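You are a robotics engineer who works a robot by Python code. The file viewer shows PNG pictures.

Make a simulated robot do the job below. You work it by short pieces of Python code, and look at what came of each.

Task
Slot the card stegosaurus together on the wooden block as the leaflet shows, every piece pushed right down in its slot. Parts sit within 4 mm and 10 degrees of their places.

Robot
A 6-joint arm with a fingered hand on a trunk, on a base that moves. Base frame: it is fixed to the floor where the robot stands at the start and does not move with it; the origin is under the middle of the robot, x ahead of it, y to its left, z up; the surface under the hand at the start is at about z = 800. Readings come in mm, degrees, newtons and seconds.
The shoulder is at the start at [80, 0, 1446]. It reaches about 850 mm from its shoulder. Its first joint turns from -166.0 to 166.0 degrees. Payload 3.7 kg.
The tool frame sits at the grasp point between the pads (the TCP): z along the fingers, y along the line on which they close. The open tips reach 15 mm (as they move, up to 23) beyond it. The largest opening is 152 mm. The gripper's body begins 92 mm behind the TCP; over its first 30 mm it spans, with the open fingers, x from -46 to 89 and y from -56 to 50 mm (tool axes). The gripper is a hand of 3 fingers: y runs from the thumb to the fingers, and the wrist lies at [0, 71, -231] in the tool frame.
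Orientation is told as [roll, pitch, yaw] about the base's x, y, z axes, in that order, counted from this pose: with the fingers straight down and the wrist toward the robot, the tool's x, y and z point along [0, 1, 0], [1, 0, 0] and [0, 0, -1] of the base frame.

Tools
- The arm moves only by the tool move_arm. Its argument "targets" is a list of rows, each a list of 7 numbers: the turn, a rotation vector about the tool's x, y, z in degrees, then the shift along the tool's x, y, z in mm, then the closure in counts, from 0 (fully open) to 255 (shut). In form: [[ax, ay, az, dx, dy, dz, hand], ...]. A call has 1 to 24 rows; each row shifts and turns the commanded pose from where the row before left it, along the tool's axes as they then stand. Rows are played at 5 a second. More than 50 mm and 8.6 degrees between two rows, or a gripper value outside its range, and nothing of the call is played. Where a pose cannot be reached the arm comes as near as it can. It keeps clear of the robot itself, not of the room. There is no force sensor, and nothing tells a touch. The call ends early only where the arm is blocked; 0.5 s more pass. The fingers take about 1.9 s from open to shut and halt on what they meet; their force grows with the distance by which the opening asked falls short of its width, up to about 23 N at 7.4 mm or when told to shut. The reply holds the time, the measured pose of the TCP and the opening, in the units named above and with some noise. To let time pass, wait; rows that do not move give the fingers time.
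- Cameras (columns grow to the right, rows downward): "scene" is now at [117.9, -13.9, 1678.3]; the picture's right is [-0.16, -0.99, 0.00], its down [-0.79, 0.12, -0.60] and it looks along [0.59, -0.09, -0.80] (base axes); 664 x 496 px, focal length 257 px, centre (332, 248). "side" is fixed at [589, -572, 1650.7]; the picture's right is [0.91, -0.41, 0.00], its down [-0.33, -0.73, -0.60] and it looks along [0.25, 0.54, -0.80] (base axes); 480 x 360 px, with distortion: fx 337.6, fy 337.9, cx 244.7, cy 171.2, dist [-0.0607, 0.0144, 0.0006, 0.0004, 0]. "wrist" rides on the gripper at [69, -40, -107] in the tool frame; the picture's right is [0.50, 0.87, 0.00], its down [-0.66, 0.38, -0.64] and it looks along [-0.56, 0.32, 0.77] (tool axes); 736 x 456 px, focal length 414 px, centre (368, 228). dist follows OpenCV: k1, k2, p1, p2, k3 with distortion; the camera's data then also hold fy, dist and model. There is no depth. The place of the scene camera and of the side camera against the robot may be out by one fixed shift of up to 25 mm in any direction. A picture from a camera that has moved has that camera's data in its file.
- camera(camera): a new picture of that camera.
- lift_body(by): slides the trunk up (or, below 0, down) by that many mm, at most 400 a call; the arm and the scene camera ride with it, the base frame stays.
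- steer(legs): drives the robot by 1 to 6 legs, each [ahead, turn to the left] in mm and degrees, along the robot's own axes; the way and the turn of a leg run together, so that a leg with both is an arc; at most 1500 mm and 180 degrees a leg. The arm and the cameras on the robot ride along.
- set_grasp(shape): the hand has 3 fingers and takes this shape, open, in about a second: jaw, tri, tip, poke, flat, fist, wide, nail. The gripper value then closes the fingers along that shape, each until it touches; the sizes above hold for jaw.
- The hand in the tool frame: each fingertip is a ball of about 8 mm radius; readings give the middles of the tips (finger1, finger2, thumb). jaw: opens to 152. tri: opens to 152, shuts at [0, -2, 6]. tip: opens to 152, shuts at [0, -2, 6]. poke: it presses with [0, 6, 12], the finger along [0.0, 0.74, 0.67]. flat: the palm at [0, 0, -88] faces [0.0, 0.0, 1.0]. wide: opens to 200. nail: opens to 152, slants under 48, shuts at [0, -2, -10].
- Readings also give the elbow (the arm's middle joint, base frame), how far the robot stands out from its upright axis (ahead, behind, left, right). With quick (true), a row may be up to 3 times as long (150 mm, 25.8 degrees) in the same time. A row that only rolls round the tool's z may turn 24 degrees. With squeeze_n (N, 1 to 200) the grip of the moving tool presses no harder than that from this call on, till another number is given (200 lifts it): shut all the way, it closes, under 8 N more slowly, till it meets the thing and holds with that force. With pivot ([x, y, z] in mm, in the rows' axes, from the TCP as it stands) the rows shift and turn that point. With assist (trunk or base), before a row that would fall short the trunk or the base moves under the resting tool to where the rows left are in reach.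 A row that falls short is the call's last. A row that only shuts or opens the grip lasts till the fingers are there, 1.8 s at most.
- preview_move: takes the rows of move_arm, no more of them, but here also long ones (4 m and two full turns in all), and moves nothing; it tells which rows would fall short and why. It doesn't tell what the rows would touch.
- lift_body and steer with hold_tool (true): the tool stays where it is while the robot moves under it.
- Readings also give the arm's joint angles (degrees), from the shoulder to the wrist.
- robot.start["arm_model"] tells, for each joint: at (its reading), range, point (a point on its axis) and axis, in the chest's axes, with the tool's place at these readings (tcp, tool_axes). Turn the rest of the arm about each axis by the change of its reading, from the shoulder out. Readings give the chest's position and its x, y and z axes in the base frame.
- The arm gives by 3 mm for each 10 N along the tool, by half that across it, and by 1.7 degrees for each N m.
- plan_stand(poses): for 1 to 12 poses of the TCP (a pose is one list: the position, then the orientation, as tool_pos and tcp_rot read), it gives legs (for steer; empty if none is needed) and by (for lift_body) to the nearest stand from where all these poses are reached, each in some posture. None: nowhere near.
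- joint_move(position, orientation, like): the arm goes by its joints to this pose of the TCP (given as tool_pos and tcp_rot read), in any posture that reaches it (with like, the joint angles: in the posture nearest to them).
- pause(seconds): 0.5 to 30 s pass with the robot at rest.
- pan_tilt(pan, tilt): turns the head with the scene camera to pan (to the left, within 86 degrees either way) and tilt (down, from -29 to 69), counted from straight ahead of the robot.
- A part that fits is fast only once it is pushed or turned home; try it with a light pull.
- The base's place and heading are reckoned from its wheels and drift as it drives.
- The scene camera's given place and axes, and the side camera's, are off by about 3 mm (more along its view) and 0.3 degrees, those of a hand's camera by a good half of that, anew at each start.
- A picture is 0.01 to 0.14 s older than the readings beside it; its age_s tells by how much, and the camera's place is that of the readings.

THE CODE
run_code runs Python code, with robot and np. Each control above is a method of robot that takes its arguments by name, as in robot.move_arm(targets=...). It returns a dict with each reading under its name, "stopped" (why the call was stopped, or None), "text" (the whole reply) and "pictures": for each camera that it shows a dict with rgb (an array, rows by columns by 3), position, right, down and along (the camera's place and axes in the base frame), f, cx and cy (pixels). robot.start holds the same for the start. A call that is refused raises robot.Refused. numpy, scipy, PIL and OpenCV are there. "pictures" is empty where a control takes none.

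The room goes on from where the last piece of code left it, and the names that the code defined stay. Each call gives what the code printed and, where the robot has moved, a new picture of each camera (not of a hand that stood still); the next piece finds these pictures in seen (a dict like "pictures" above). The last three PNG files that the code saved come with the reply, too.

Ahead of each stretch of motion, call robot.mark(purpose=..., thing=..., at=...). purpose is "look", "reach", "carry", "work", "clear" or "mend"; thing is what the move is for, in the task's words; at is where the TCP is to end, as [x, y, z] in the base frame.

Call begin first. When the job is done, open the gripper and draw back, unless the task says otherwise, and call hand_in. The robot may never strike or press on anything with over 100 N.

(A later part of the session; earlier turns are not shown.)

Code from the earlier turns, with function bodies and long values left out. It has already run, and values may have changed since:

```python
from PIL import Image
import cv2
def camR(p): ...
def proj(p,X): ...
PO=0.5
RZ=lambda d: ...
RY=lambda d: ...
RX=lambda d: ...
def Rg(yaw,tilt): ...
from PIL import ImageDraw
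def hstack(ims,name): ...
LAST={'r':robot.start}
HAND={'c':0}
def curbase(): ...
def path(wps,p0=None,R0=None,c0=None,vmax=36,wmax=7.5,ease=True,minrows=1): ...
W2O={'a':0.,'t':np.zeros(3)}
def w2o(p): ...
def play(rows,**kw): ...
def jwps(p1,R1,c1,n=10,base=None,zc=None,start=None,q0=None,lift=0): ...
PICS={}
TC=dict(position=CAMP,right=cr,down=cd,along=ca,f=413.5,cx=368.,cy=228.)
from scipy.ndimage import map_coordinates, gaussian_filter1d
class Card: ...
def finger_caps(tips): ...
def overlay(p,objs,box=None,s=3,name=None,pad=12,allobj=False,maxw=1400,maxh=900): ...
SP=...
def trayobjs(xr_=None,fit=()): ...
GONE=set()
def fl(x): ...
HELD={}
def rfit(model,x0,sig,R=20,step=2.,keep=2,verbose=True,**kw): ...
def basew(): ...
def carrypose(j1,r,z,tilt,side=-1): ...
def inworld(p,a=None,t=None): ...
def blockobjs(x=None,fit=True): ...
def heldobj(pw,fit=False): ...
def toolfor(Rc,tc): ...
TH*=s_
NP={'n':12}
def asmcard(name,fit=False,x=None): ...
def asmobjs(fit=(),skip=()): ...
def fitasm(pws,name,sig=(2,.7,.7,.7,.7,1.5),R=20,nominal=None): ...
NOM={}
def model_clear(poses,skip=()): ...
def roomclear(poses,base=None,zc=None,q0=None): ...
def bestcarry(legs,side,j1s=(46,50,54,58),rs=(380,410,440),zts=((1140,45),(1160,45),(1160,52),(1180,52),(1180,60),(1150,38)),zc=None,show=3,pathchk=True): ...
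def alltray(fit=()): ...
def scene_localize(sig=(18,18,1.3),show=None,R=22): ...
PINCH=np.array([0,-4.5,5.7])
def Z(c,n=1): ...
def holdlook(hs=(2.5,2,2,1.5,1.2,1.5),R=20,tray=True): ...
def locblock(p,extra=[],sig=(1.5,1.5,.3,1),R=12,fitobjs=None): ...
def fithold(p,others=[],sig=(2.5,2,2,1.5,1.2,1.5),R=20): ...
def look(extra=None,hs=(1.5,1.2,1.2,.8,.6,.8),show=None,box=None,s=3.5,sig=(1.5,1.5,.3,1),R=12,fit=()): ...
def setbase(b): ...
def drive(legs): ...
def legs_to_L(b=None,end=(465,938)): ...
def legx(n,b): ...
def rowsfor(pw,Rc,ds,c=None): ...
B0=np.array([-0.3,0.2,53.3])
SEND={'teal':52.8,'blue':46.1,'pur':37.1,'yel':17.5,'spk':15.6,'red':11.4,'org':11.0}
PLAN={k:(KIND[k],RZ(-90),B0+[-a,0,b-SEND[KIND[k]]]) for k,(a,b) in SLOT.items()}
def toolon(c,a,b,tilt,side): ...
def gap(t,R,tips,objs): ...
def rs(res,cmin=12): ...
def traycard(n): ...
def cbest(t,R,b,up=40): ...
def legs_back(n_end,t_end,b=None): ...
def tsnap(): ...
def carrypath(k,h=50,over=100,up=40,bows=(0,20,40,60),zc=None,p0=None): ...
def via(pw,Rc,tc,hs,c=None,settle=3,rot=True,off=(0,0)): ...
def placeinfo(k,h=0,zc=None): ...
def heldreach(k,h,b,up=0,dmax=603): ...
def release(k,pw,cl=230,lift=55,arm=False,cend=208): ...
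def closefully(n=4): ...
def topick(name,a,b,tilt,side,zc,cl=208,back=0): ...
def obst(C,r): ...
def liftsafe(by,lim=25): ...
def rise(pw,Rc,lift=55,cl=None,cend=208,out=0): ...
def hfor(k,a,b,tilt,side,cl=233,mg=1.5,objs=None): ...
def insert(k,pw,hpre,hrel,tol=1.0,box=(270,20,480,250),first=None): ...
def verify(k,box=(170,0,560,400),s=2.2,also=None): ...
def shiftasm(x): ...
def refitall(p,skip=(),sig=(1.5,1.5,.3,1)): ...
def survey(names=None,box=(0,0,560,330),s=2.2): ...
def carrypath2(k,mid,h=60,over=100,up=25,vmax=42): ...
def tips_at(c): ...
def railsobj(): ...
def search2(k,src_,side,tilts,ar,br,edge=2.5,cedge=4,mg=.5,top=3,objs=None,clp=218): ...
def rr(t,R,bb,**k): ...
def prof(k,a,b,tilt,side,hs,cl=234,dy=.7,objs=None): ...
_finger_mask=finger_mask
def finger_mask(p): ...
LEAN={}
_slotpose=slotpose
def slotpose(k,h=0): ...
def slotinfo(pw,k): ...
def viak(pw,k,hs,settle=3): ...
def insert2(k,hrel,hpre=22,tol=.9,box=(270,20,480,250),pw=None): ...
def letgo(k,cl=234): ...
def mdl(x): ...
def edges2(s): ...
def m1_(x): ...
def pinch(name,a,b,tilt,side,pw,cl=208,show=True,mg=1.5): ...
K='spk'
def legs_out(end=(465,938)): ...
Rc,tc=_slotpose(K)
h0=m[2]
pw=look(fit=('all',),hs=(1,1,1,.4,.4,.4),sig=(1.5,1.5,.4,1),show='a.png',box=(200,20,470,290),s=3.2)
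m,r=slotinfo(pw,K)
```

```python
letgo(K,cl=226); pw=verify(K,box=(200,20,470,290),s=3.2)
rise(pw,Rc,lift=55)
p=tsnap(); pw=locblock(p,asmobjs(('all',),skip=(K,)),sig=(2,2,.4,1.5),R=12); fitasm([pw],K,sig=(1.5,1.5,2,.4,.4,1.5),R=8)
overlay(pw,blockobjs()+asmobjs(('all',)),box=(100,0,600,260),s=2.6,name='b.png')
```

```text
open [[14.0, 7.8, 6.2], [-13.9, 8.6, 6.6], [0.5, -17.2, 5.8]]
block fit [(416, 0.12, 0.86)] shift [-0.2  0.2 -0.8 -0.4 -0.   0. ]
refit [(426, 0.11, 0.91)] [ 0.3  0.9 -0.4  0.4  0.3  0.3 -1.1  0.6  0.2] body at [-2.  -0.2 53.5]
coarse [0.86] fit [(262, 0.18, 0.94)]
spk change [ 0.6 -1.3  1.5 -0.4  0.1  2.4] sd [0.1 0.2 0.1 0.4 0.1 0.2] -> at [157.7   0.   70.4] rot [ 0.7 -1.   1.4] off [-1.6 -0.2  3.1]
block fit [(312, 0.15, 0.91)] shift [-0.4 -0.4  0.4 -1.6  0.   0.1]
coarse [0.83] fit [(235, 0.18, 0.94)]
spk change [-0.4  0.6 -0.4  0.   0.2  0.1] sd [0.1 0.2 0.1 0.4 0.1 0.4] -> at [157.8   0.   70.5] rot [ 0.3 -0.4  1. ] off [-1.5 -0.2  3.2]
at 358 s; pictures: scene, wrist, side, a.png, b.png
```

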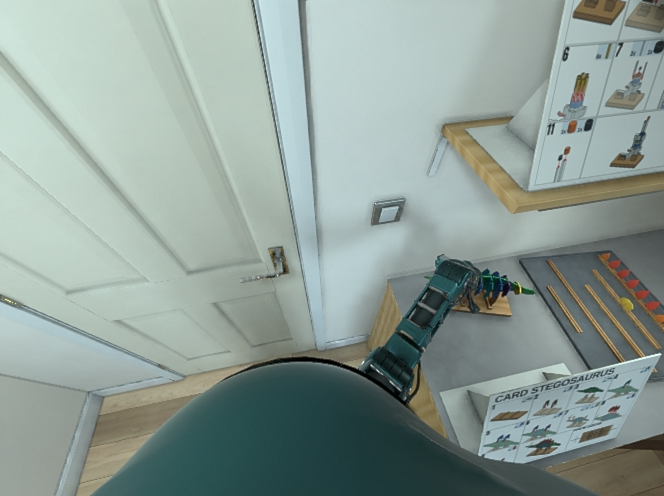

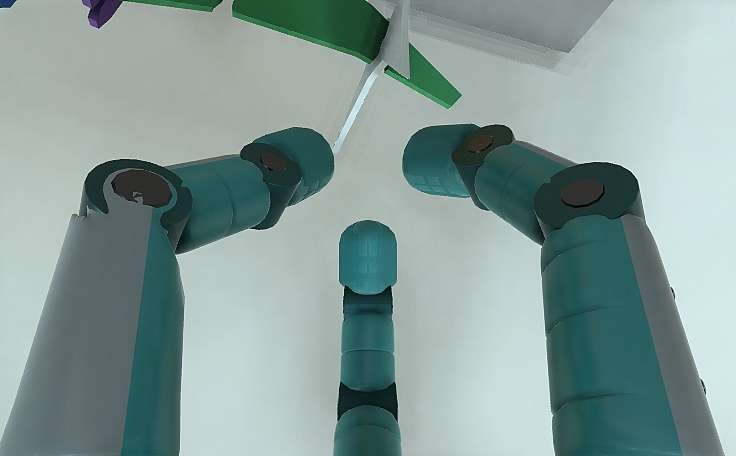

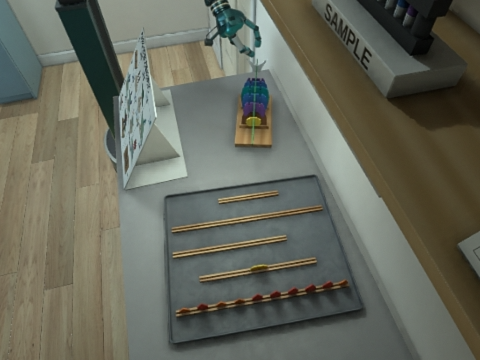

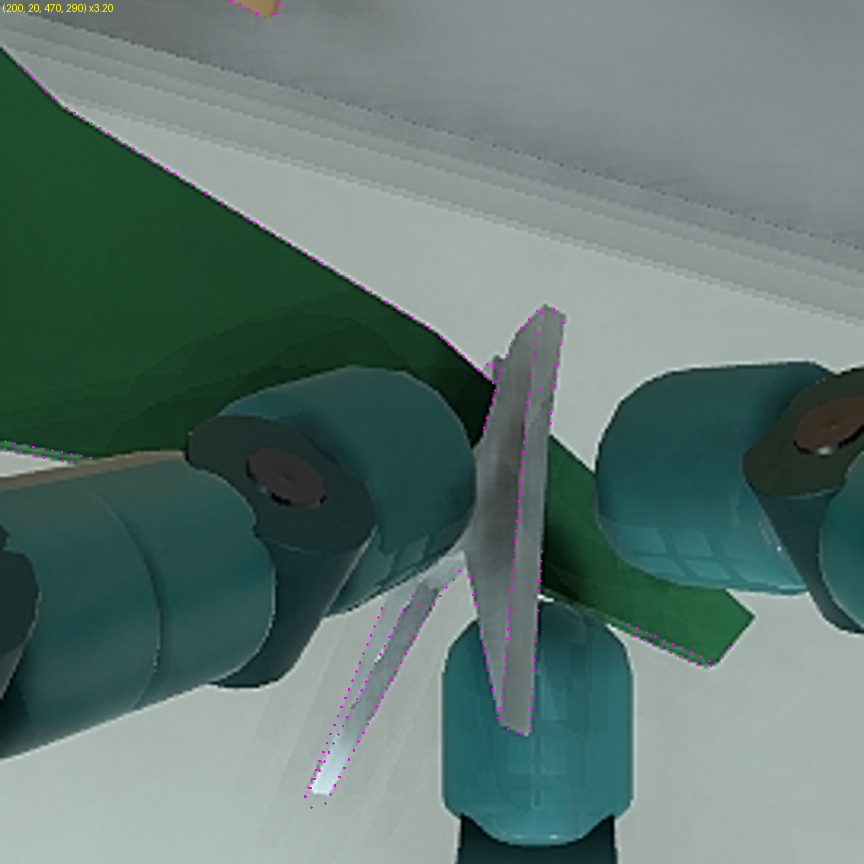

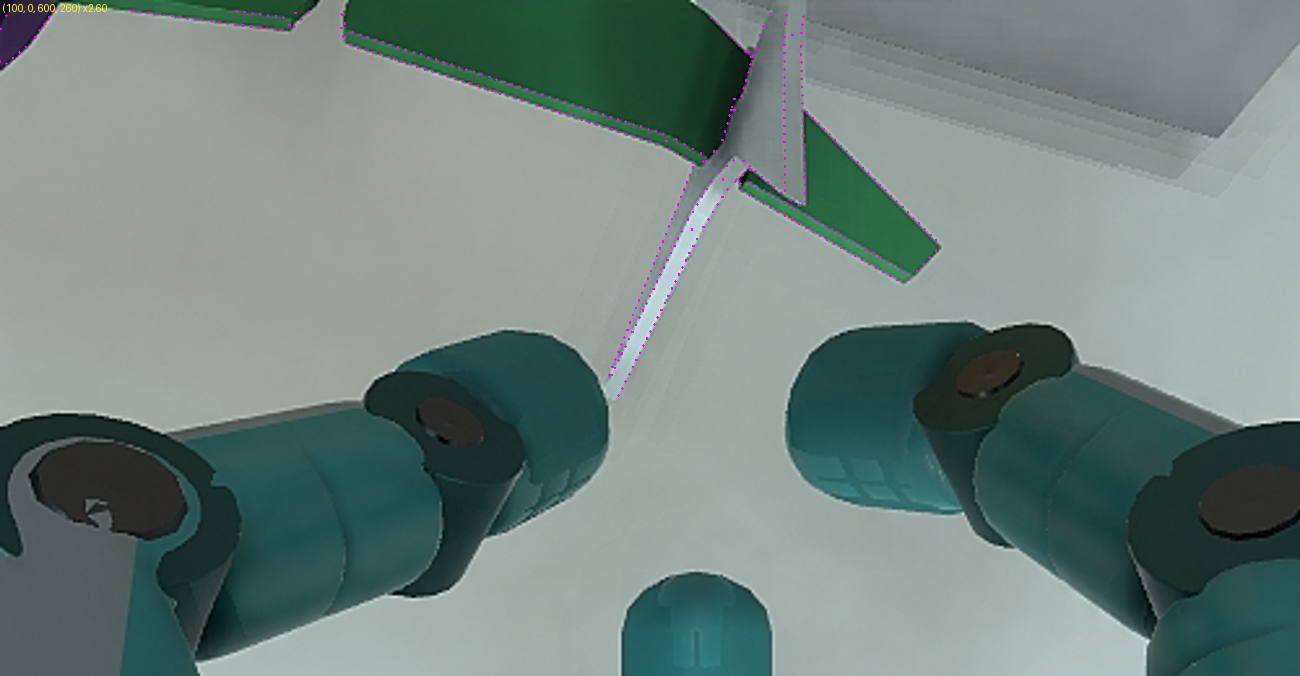

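```python
G0=set(GONE); GONE.discard('spk'); cs=traycard('spk'); GONE.update(G0)
def sideviews(c,pt,keys=None,top=6):
    out=[]
    for k,p in PICS.items():
        if p['f']<400 or 'w2o' not in p or (keys and not keys(k)): continue
        q=p['pw'] if 'pw' in p else inworld(p); X=c.w(np.array([[pt[0],0,pt[1]],[pt[0],0,pt[1]+10]])); uv=proj(q,X); v=X[0]-q['position']; L=np.linalg.norm(v)
        if (uv>8).all() and (uv[:,0]<728).all() and (uv[:,1]<448).all() and v@q['along']>0 and not _finger_mask(p)[int(uv[0,1]),int(uv[0,0])]:
            out.append((np.linalg.norm(uv[0]-uv[1])/10*abs(v@c.R[:,1])/L,k,q))
    out.sort(key=lambda x:-x[0]); return out[:top]
def rectface(q,c,box,s=12):
    sgn=np.sign((q['position']-c.t)@c.R[:,1]); A,Bv=np.meshgrid(np.arange(box[0],box[1],1/s),np.arange(box[3],box[2],-1/s))
    X=c.w(np.stack([A.ravel(),np.full(A.size,sgn*1.4),Bv.ravel()],1)); uv=proj(q,X)-PO
    im=np.stack([map_coordinates(q['rgb'][...,i].astype(float),[uv[:,1],uv[:,0]],order=3,mode='nearest').reshape(A.shape) for i in range(3)],-1).clip(0,255).astype(np.uint8)
    im=Image.fromarray(im); d=ImageDraw.Draw(im); pl=c.poly; d.line([((a-box[0])*s,(box[3]-b)*s) for a,b in np.vstack([pl,pl[:1]])],fill=(255,0,255)); return im
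sv=sideviews(cs,(0,14),keys=lambda k:int(k[1:])<122,top=3); print([(round(s,2),k) for s,k,q in sv]); ims=[]
for s_,k,q in sv:
    x,sd=rfit(lambda x:[(q,[Card(cs.poly,TH,cs.R,cs.t+cs.R@x)]+railsobj())],np.zeros(3),[3,.3,3],R=12,step=1.5); ims.append(rectface(q,Card(cs.poly,TH,cs.R,cs.t+cs.R@x),(-19,19,0,40)))
hstack(ims,'a.png')
p=PICS['w%d'%(NP['n']-5)]; rectface(p['pw'],asmcard('body'),(-175,-85,20,62),s=14).save('b.png')
```

```text
[(np.float64(1.35), 'w75'), (np.float64(1.33), 'w76'), (np.float64(1.33), 'w77')]
coarse [0.88] fit [(3165, 0.14, 0.88)]
coarse [0.85] fit [(3178, 0.34, 0.83)]
coarse [0.87] fit [(3153, 0.41, 0.87)]
at 358 s; pictures: a.png, b.png
```

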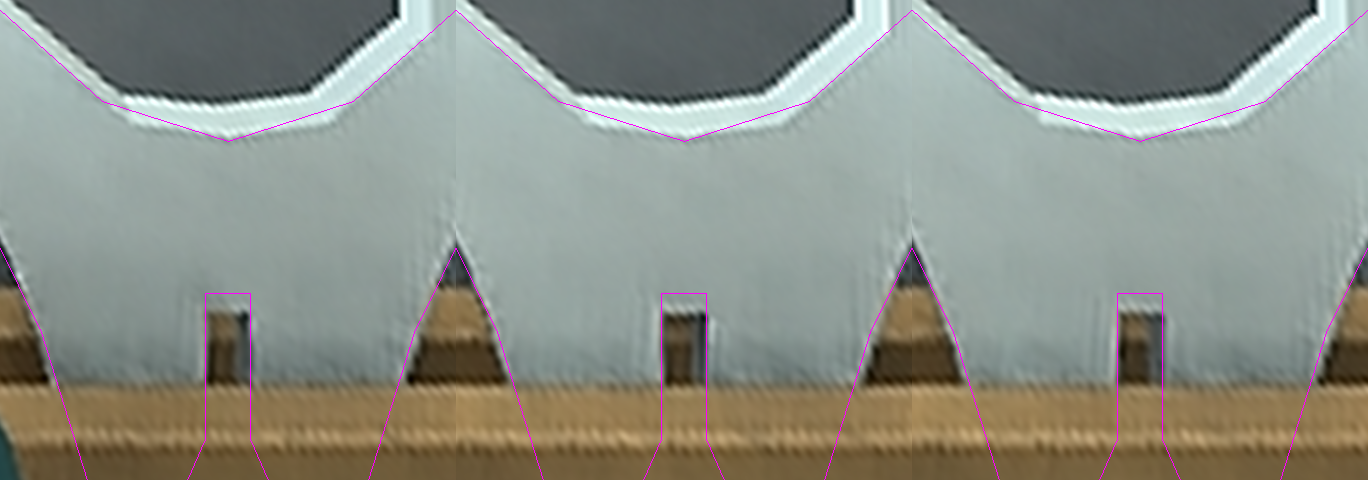

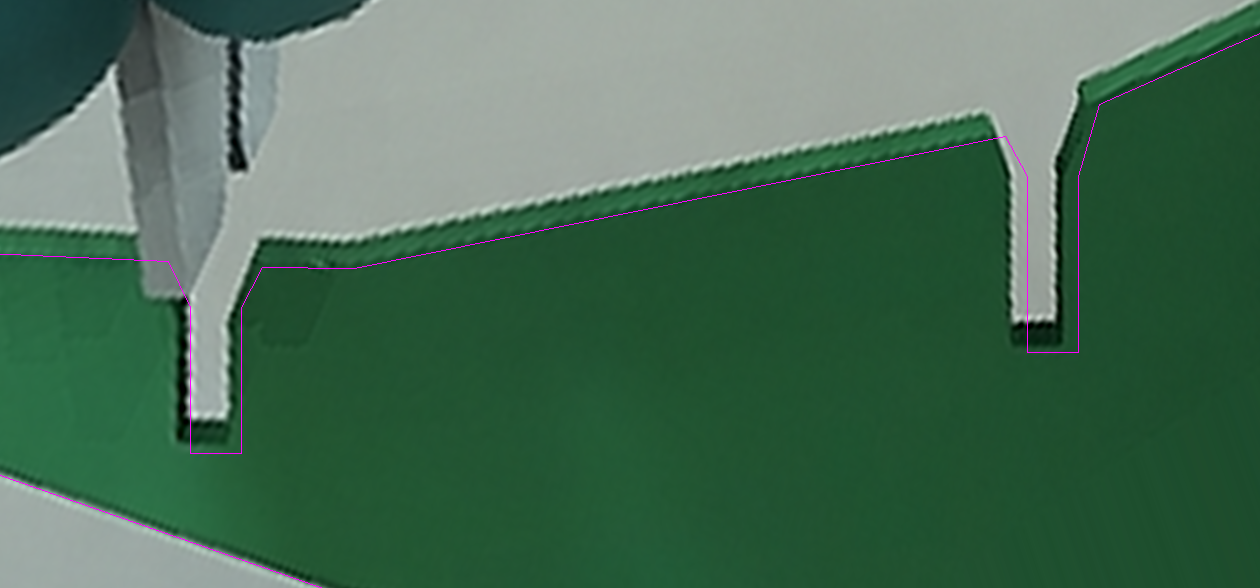

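```python
print(SP['spk'],SP['yel'],SP['red'],SP['org']); ims=[]
for n,box in [('y2',(-25,25,0,38)),('r3',(-16,16,0,56)),('o3',(-16,16,0,56))]:
    c=traycard(n); s_,k,q=sideviews(c,(0,12),keys=lambda k:int(k[1:])<122,top=1)[0]
    x,sd=rfit(lambda x:[(q,[Card(c.poly,TH,c.R,c.t+c.R@x)]+[o for o in trayobjs()[:8]])],np.zeros(3),[3,.3,3],R=12,step=1.5); print(n,k,x); ims.append(rectface(q,Card(c.poly,TH,c.R,c.t+c.R@x),box))
hstack(ims,'a.png')
for t_ in (140,100,60,20,-20): print(t_,rr(*toolon(traycard('y2'),-12.5,25.5,34,1),(127,t_,90)),' | heading 70',rr(*toolon(traycard('y2'),-12.5,25.5,34,1),(127,t_,70)))
```

```text
[15.6 11.7 15.5 12.3 36.3 54.6 10.4 31.6 28.2] [17.5 15.  22.9 11.2 21.  25.2 10.1 33.2] [11.4 10.1 12.9 29.  53.2] [11.  10.  11.9 22.1 40.9]
coarse [0.86] fit [(85, 0.18, 0.86)]
y2 w117 [-0.1  0.  -4.9]
coarse [0.92] fit [(121, 0.14, 0.96)]
r3 w68 [ 1.7  0.  -0.1]
coarse [0.86] fit [(157, 0.11, 0.96)]
o3 w105 [-0.2  0.1  0.1]
140 --  | heading 70 c62@1180(1050-1180 m45)
100 c62@1150(1050-1150 m42)  | heading 70 c62@1240(1050-1240 m50)
60 c62@1220(1050-1220 m48)  | heading 70 c62@1280(1090-1280 m52)
20 c62@1260(1070-1260 m49)  | heading 70 c62@1310(1120-1310 m53)
-20 c62@1290(1090-1290 m50)  | heading 70 c62@1340(1140-1340 m54)
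at 358 s; pictures: a.png
```

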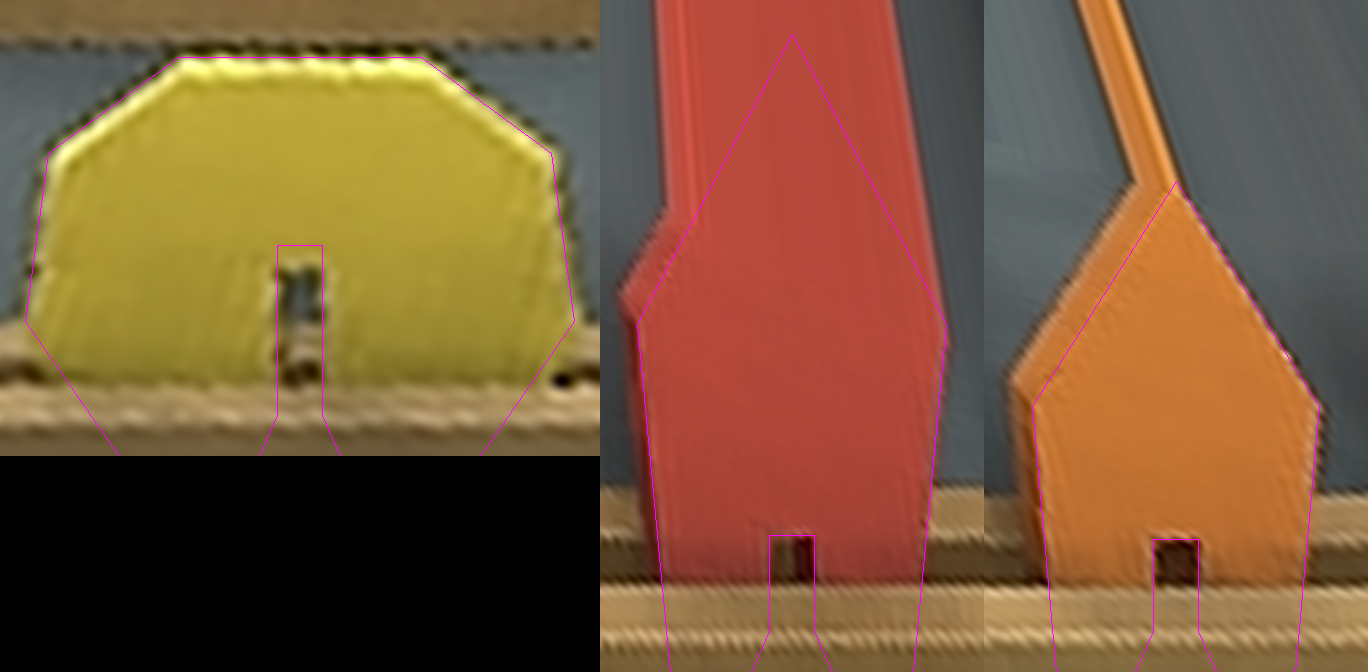

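```python
SP['spk'][0]=13.9; SP['spk'][8]=28.6; SP['spk'][6:8]=[9.,30.2]; SEND['spk']=13.9; SP['body'][1]=30.1
PLAN['spk']=('spk',RZ(-90),B0+[159.6,0,30.1-13.9]); NOM['spk']=PLAN['spk'][1:]
def tocarry(legs,side,c=None,j1s=(62,),rs_=(350,380),zts=((1160,37),(1180,37)),bows=(0,-30,-60,30,60),lim=25):
    bc=bestcarry(legs,side,show=1,j1s=j1s,rs=rs_,zts=zts); pc,Rc=carrypose(*bc[1:5],side=side); best=None
    for lf in bows:
        try: poses,rows=path(jwps(pc,Rc,HAND['c'] if c is None else c,n=8,lift=lf),vmax=45); w=roomclear(poses)
        except Exception as ex: continue
        w['model']=round(float(model_clear(poses)[1:].min()))+10
        if best is None or min(w.values())>best[0]: best=(min(w.values()),rows,w,lf)
        if best[0]>=35: break
    print('to carry',best[2],'bow',best[3],'rows',len(best[1])); assert bc[0]>=lim and best[0]>=lim
    r=play(best[1]); assert not r.get('stopped')
legs=legs_back(127,50); print(basew(),legs)
g,R=toolon(traycard('y2'),-12.5,25.5,34,1); robot.mark(purpose='reach',thing='yellow piece',at=fl(w2o(g)))
tocarry(legs,1,c=218); ok=drive(legs); print(ok)
scene_localize(show='a.png'); print(basew())
```

```text
[491.2 923.4  -2.1] [[-29.230515312832093, 2.1128412130476946], [-526.2167694762903, 90.0], [-538.9059775806313, 0.0]]
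(65, 62, 350, 1160, 37, {'leaf': 68, 'wall': 281, 'shelf': 65, 'handle': 263, 'table': 286, 'cab': 331, 'chair': 383})
to carry {'leaf': 89, 'wall': 93, 'shelf': 52, 'handle': 218, 'table': 222, 'model': 74} bow 0 rows 8
odometry [145.4  56.6  91.9] taken [136.1  53.3  90.9]
True
coarse [0.91] fit [(287, 0.2, 0.93)]
localize [-0.7 -3.3  1.1] [0.3 0.3 0. ] q 0.93
base [134.1  62.5  89.9]
[134.1  62.5  89.9]
at 368 s; pictures: scene, wrist, side, a.png
```

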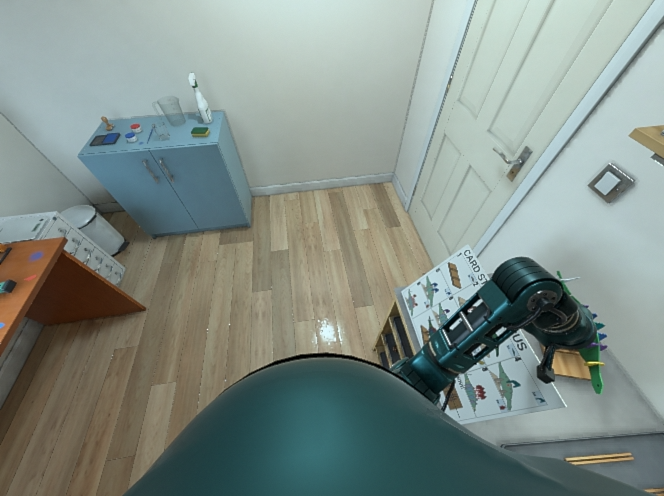

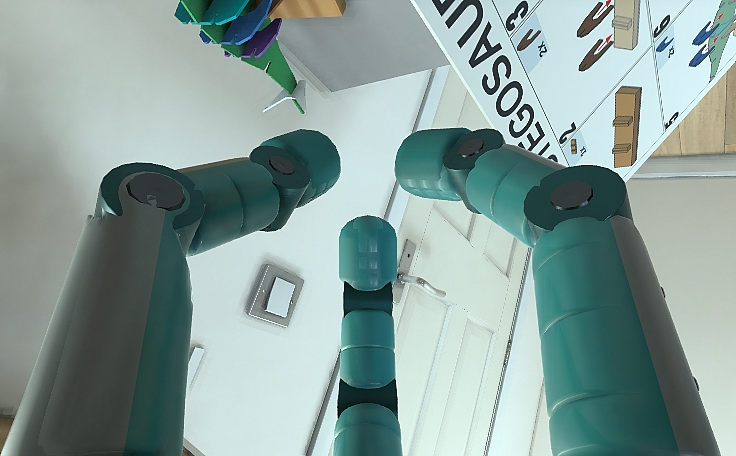

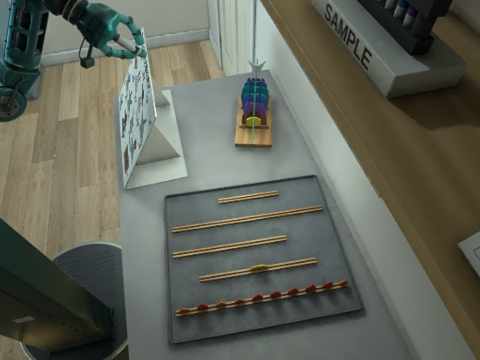

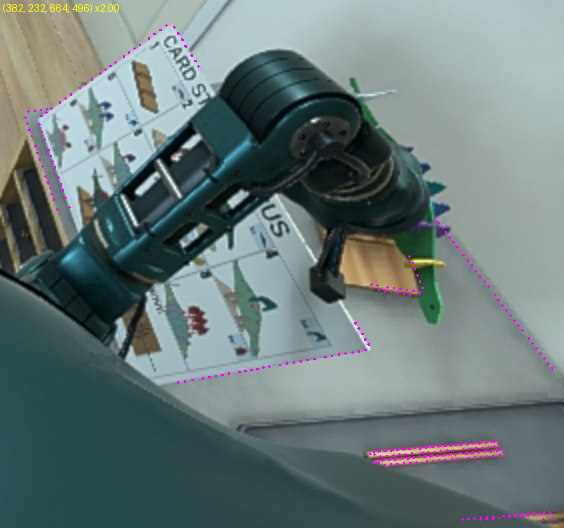

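```python
setbase(basew()+[-8,1,-.2]); W2O['t'][2]=-1
print(rr(*toolon(traycard('y2'),-12.5,25.5,34,1),basew()))
pw=topick('y2',-12.5,25.5,34,1,1195,cl=218)
overlay(pw,alltray(('all','rails')),box=(0,0,736,300),s=1.8,name='b.png')
```

```text
c62@1210(1050-1210 m48)
reach at pinch 595
approach {'leaf': 64, 'wall': 256, 'shelf': 123, 'handle': 589, 'table': 287, 'model': 262} bow 0 end [115.  56.   0.  49. -30. -65. -94.] {'leaf': 146, 'wall': 272, 'shelf': 309, 'handle': 907, 'table': 108}
coarse [0.92] fit [(1407, 0.24, 0.98)]
tray shift [-4.5 -0.6 -0.1  0.8] sd [0.1 0.  0.  0. ] base [129.   64.4  89.8] dz -0.2
hover err [ 6.8 -0.9 -1.8]
at 375 s; pictures: scene, wrist, side, b.png
```

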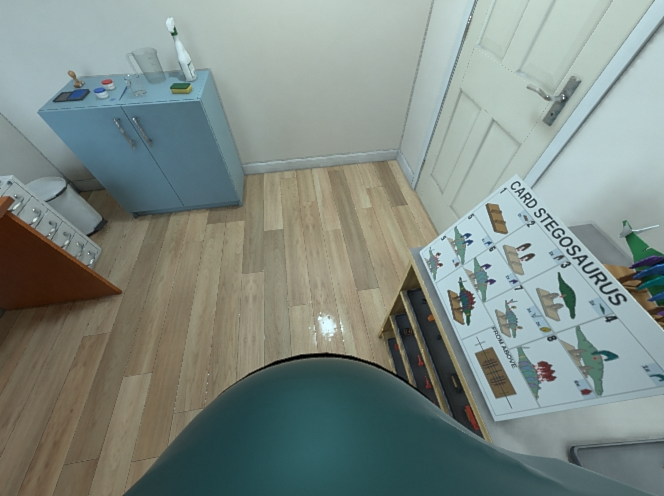

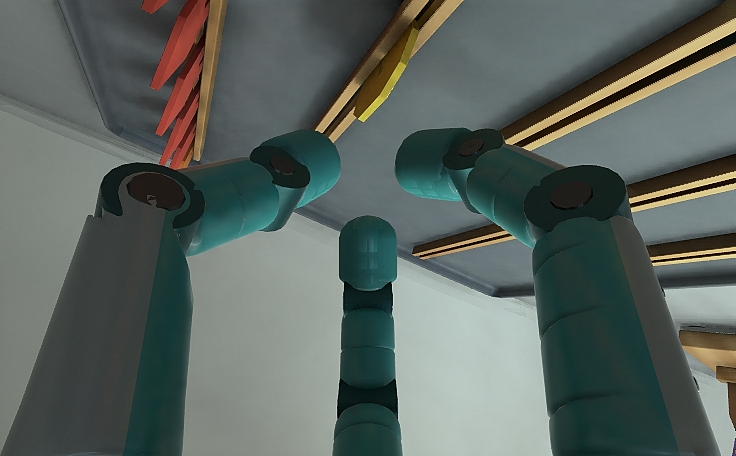

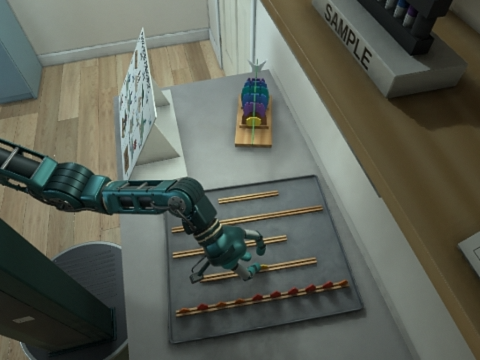

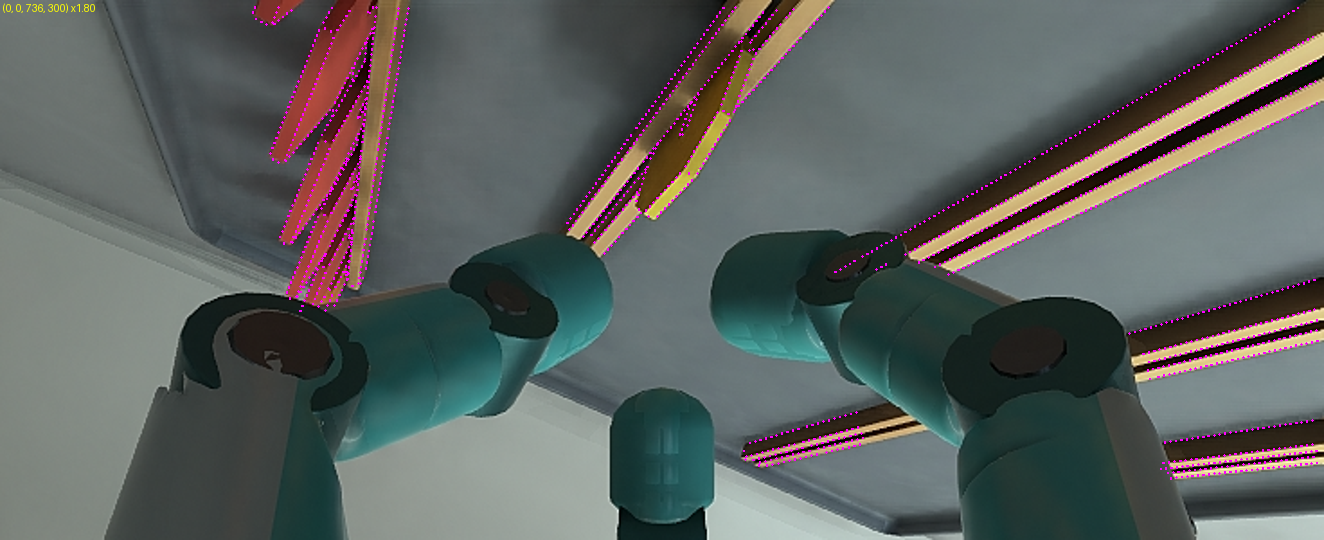

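```python
_finger_mask0=_finger_mask
def _finger_mask(p):
    if 'fmask1' in p: return p['fmask1']
    m=_finger_mask0(p).copy()
    S=finger_caps(p['state']['fingertips']); k=np.zeros(m.shape,np.uint8)
    for cp in S[1::3]:
        for X,r in ((cp[0],9.),(cp[1],10.5)):
            ci=(np.array(X)-TC['position'])@camR(TC).T; u=ci[:2]/ci[2]*413.5+[368,228]; rp=r/np.linalg.norm(ci)*413.5
            if abs(u[0]-368)>40: cv2.ellipse(k,(int(u[0]),int(u[1]-rp*.35)),(int(rp*.85),int(rp*.8)),0,0,360,1,-1)
    p['fmask1']=m|(k>0); return p['fmask1']
pw=pinch('y2',-12.5,25.5,34,1,pw,cl=218)
```

```text
nearest rail4 1.7
coarse [0.87] fit [(1433, 0.28, 0.95)]
tray shift [0.4 1.7 0.  0.9] sd [0. 0. 0. 0.] base [129.   63.1  89.8] dz 0.7
piece [ 0.5  0.2 -0.4] [(192, 0.15, 0.97)]
err [0.  0.4 2.6] [-0.1 -0.1 -0.1]
[[8.3, 5.3, 6.1], [-9.0, 4.5, 5.4], [-0.6, -15.3, 5.6]]
held fit [(38, 0.27, 0.58)] q 0.76 change [ 5.  -1.7 -0.7  0.3 -0.9  1.7] | pinch in card [-12.9   0.7  23.8], normal in tool [-0.057, 0.996, -0.068], tilt -32.2
[[3.9, 2.5, 3.7], [-6.4, 3.7, 4.1], [-0.1, -11.1, 3.5]]
at 379 s; pictures: scene, wrist, side, a.png
```

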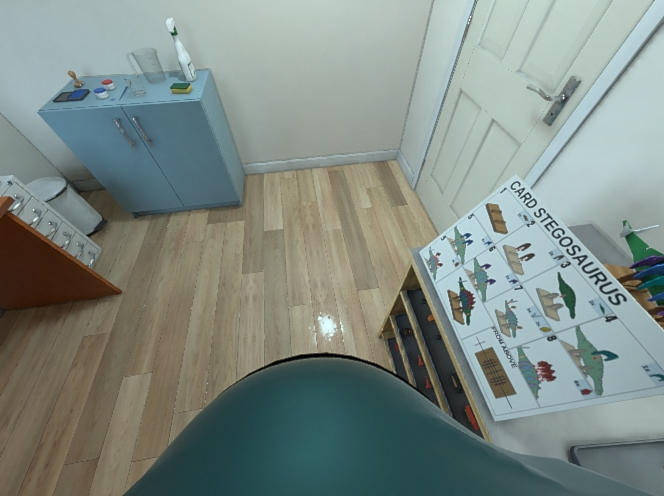

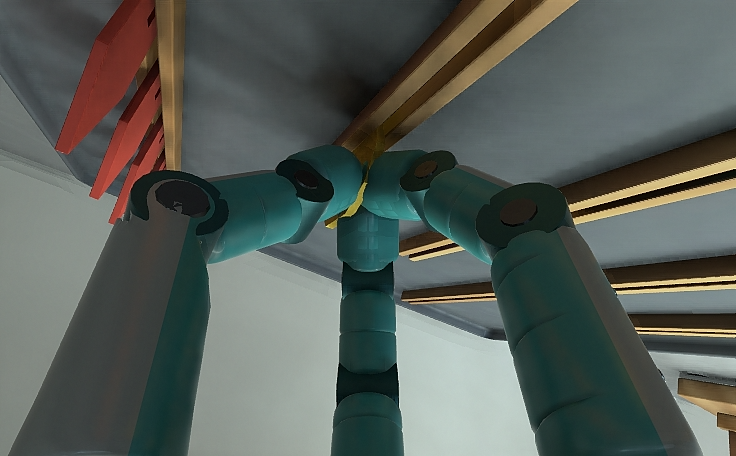

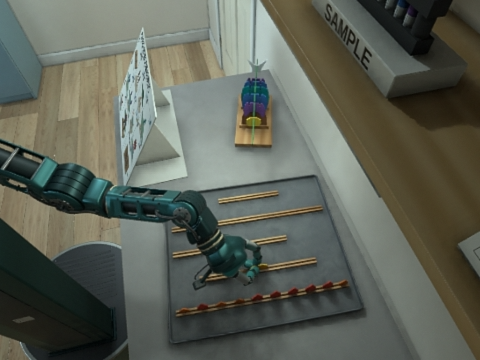

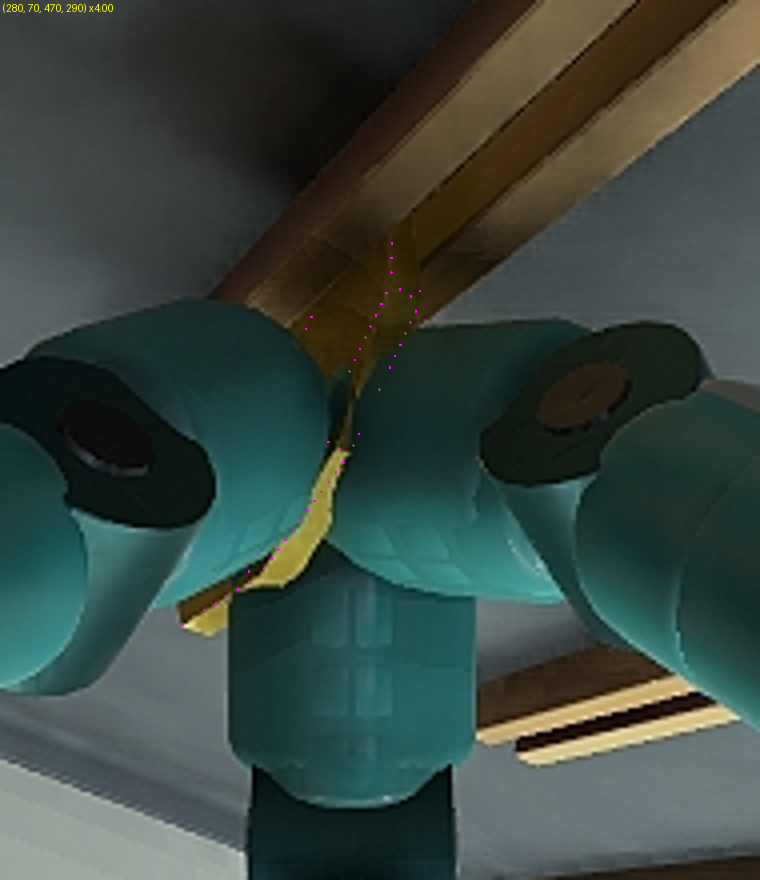

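```python
K='yelT'; Rc,tc=slotpose(K); robot.mark(purpose='carry',thing='yellow piece',at=fl(toolfor(Rc,tc)[0]))
def resethold(a,b,tilt,side):
    R=Rg(90*side,-side*tilt); HELD['R']=R.T; HELD['t']=PINCH+[0,.7,0]-R.T@[a,0,b]
liftsafe(1447-curbase()[1]); resethold(-12.3,24,34,1); pw=holdlook(hs=(4,3,4,1.2,1.,1.2)); print(LAST['r']['fingertips'])
overlay(pw,alltray()+[heldobj(pw,True)],box=(300,90,430,250),s=6,name='a.png')
```

```text
trunk 1196 by 251 {'leaf': 151, 'wall': 256, 'shelf': 162, 'handle': 902, 'table': 86}
held fit [(111, 0.12, 0.87)] q 0.87 change [-2.6  0.5  1.7 -1.6 -0.4  1.1] | pinch in card [-10.7  -0.3  22.9], normal in tool [0.05, 0.999, 0.02], tilt -34.5
[[3.9, 2.5, 3.7], [-6.4, 3.7, 4.1], [-0.1, -11.1, 3.5]]
at 383 s; pictures: scene, wrist, side, a.png
```

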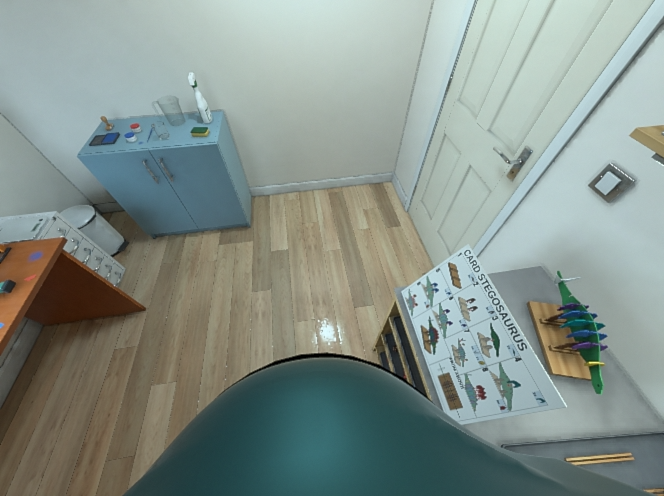

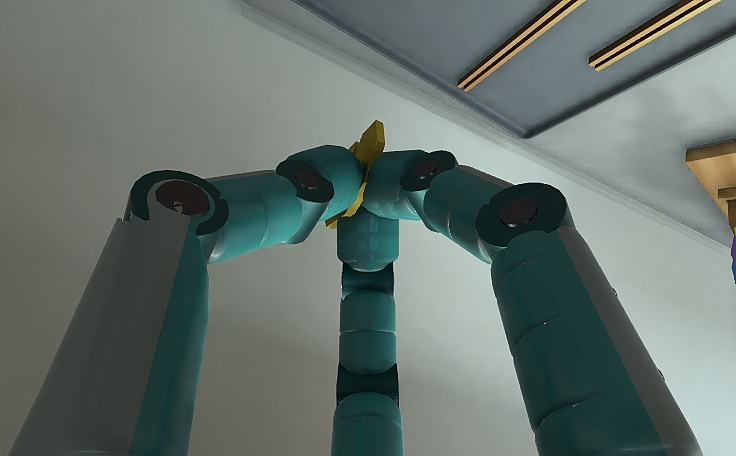

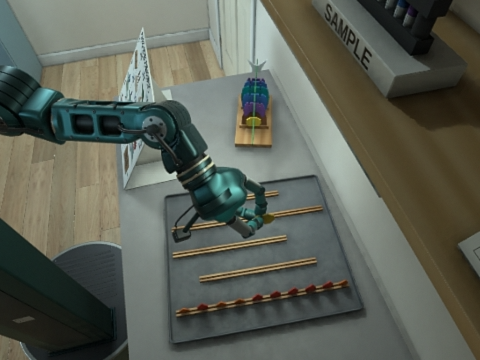

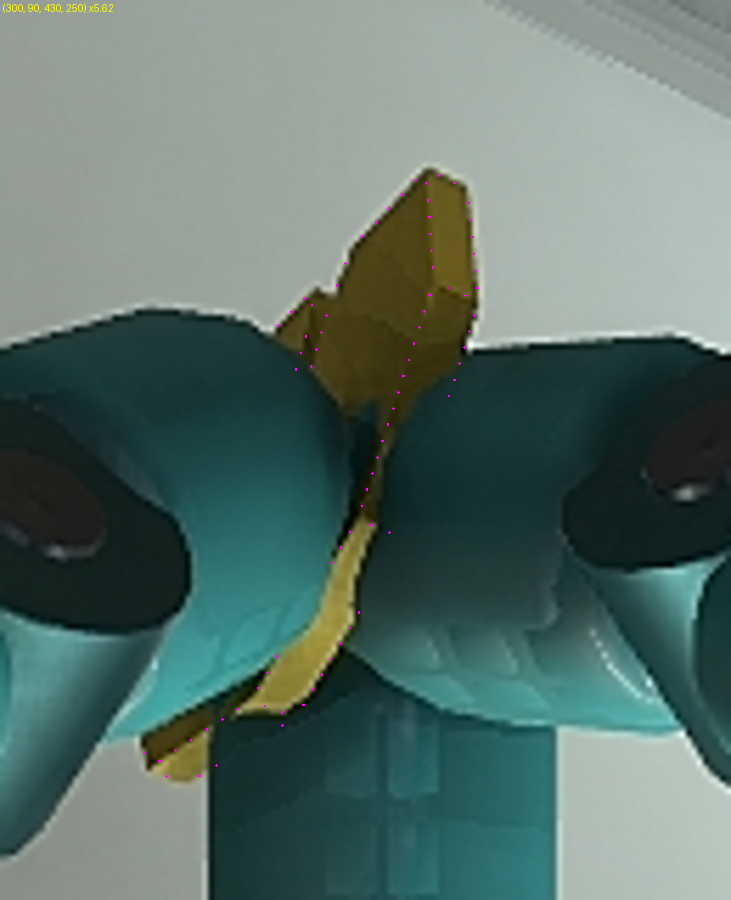

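```python
legs=legs_to_L(); print(legs)
tocarry(legs,1); ok=drive(legs); print(ok)
scene_localize(); setbase(basew()-[8,8,0])
p=tsnap(); pw=locblock(p,asmobjs(('all',))+alltray(('all','rails')),sig=(8,8,1,2),R=22); print(basew())
fithold(pw,[],sig=(2,2,2,.6,.6,.6),R=12)
overlay(pw,blockobjs()+asmobjs(('all',)),box=(300,0,736,160),s=3.2,name='a.png')
for h in (10,13): placeinfo(K,h)
```

```text
[[530.875490814943, 1.1636653689043897], [536.3886943179232, -90.91390207098313]]
(79, 62, 350, 1180, 37, {'leaf': 79, 'wall': 279, 'shelf': 79, 'handle': 253, 'table': 289, 'cab': 330, 'chair': 397})
to carry {'leaf': 77, 'wall': 233, 'shelf': 128, 'handle': 582, 'table': 289, 'model': 263} bow 0 rows 14
odometry [460.1 920.7  -1.8] taken [462.4 929.5  -0.9]
True
coarse [0.84] fit [(675, 0.36, 0.89)]
localize [-10.1  -2.1  -0.4] [0.2 0.2 0. ] q 0.89
base [469.8 931.9  -0.5]
block fit [(2104, 0.42, 0.92)] shift [ 0.6  0.2 -0.2  1.3 -0.2  0.4]
[459.6 922.4  -0.4]
held fit [(98, 0.21, 0.91)] q 0.91 change [ 0.5 -0.1 -0.   0.4 -0.1  0.1] | pinch in card [-11.1  -0.2  22.8], normal in tool [0.044, 0.999, 0.013], tilt -34.4
h 10 reach 586 [ 53.  38.   0.  44. -27. -38. -95.] {'leaf': 120, 'wall': 91, 'shelf': 199, 'handle': 243, 'table': 157} open {'body': 0.3, 'purT': 0.3} shut {'body': -0.8, 'purT': 2.4}
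h 13 reach 584 [ 53.  37.   0.  45. -26. -39. -96.] {'leaf': 120, 'wall': 91, 'shelf': 197, 'handle': 243, 'table': 160} open {'body': 0.8, 'purT': 2.0} shut {'body': 1.7, 'purT': 4.2}
at 394 s; pictures: scene, wrist, side, a.png
```

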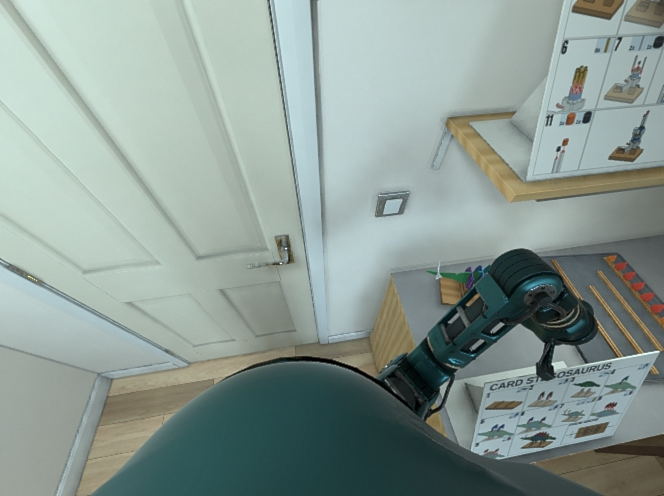

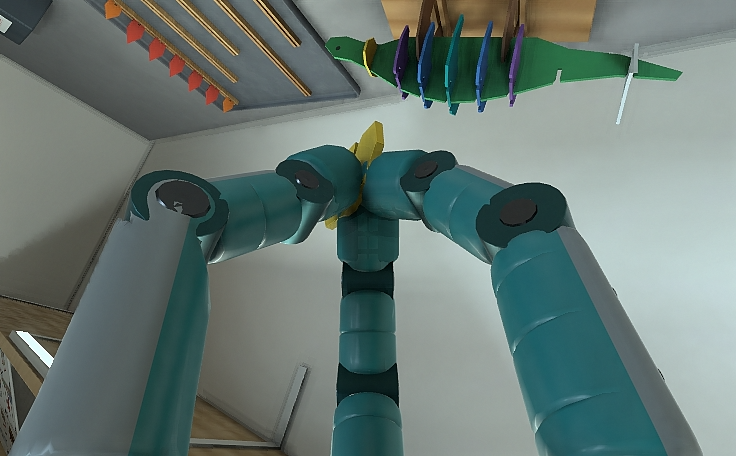

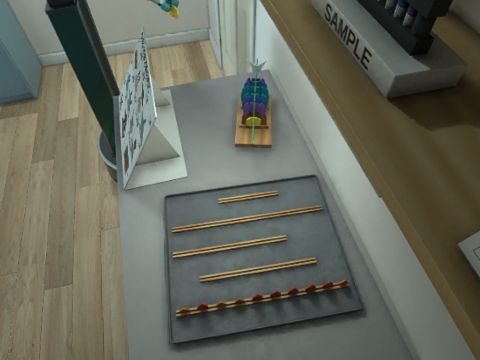

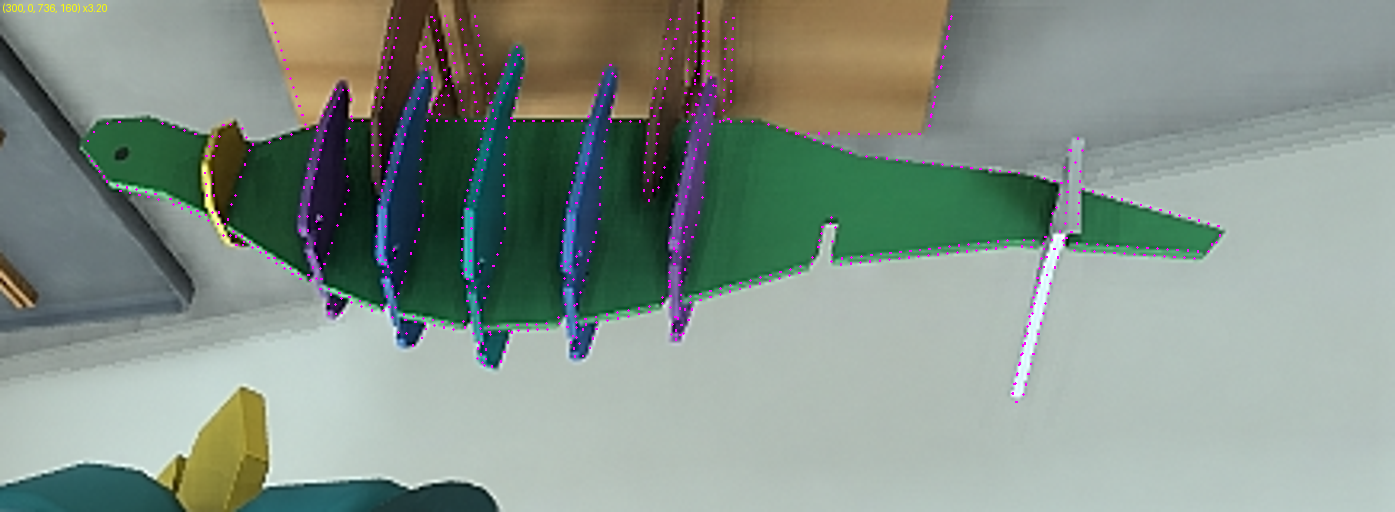

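```python
pq=refitall(p,sig=(3,3,.5,2)); fitasm([pq],'body',sig=(.7,.2,.3,1,.4,.3),R=6)
W2O['a'],W2O['t']=pw['w2o'] if False else (W2O['a'],W2O['t'])
def slotpose(k,h=0):
    R,t=_slotpose(k,0)
    if k in LEAN:
        rx,rz,pb=LEAN[k][:3]; ry=LEAN[k][3] if len(LEAN[k])>3 else 0; R2=R@RX(rx)@RY(ry)@RZ(rz); return R2,t+R@[0,0,pb+h]-R2@[0,0,pb]
    return R,t+R[:,2]*h
LEAN[K]=(-1.5,0,4,-3)
for h in (11,13,15): placeinfo(K,h)
cp=carrypath(K,h=52,over=85,up=0,bows=(-20,0))
c0=[c for c in cp if c[0]>35 and c[3]['held']>15 and c[3]['model']>15][0]
play(c0[2]+Z(253,3))
pw=look(fit=('all',),sig=(5,5,.5,3),hs=(1.5,1.5,1.5,.5,.5,.5),R=20,show='a.png',box=(100,0,736,330),s=2.1); m,r=slotinfo(pw,K); print(basew())
```

```text
refit [(1165, 0.21, 0.96)] [-1.4 -0.9 -0.8  0.3  0.1  0.1  1.   0.4  0.2] body at [-1.   0.2 53.5]
coarse [0.99] fit [(476, 0.17, 0.97)]
body change [ 0.2 -0.  -0.1 -0.1  0.1 -0.1] sd [0.1 0.1 0.1 0.1 0.2 0.2] -> at [-0.9  0.1 53.4] rot [-0.3  0.1 -0.1] off [-0.6 -0.1  0.3]
h 11 reach 580 [ 53.  35.   0.  48. -29. -36. -92.] {'leaf': 115, 'wall': 94, 'shelf': 209, 'handle': 245, 'table': 153} open {'body': 1.1, 'purT': 1.8} shut {'body': 0.5, 'purT': 4.0}
h 13 reach 579 [ 53.  34.   0.  49. -29. -37. -93.] {'leaf': 115, 'wall': 94, 'shelf': 207, 'handle': 245, 'table': 155} open {'body': 1.8, 'purT': 2.7} shut {'body': 2.0, 'purT': 5.0}
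h 15 reach 578 [ 53.  34.   0.  49. -28. -37. -93.] {'leaf': 115, 'wall': 94, 'shelf': 205, 'handle': 245, 'table': 157} open {'body': 1.8, 'purT': 3.9} shut {'body': 3.4, 'purT': 5.9}
-20 {'leaf': 82, 'wall': 91, 'shelf': 62, 'handle': 246, 'table': 194, 'model': 28, 'held': 54, 'd': 558} 9
0 {'leaf': 97, 'wall': 91, 'shelf': 52, 'handle': 246, 'table': 194, 'model': 28, 'held': 59, 'd': 558} 9
block fit [(941, 0.23, 0.88)] shift [ 1.2 -1.3  0.1 -1.1  0.  -0.1]
held fit [(93, 0.18, 0.87)] q 0.87 change [ 0.  -0.1  0.6  0.  -0.1  0.1] | pinch in card [-11.1  -0.1  22.7], normal in tool [0.052, 0.999, 0.007], tilt -34.3
yelT at slot (along,across,height) [-2.6  0.1 51.2] rot [-0.  -0.3  0.4]
[451.9 919.2   0.3]
at 396 s; pictures: scene, wrist, side, a.png
```

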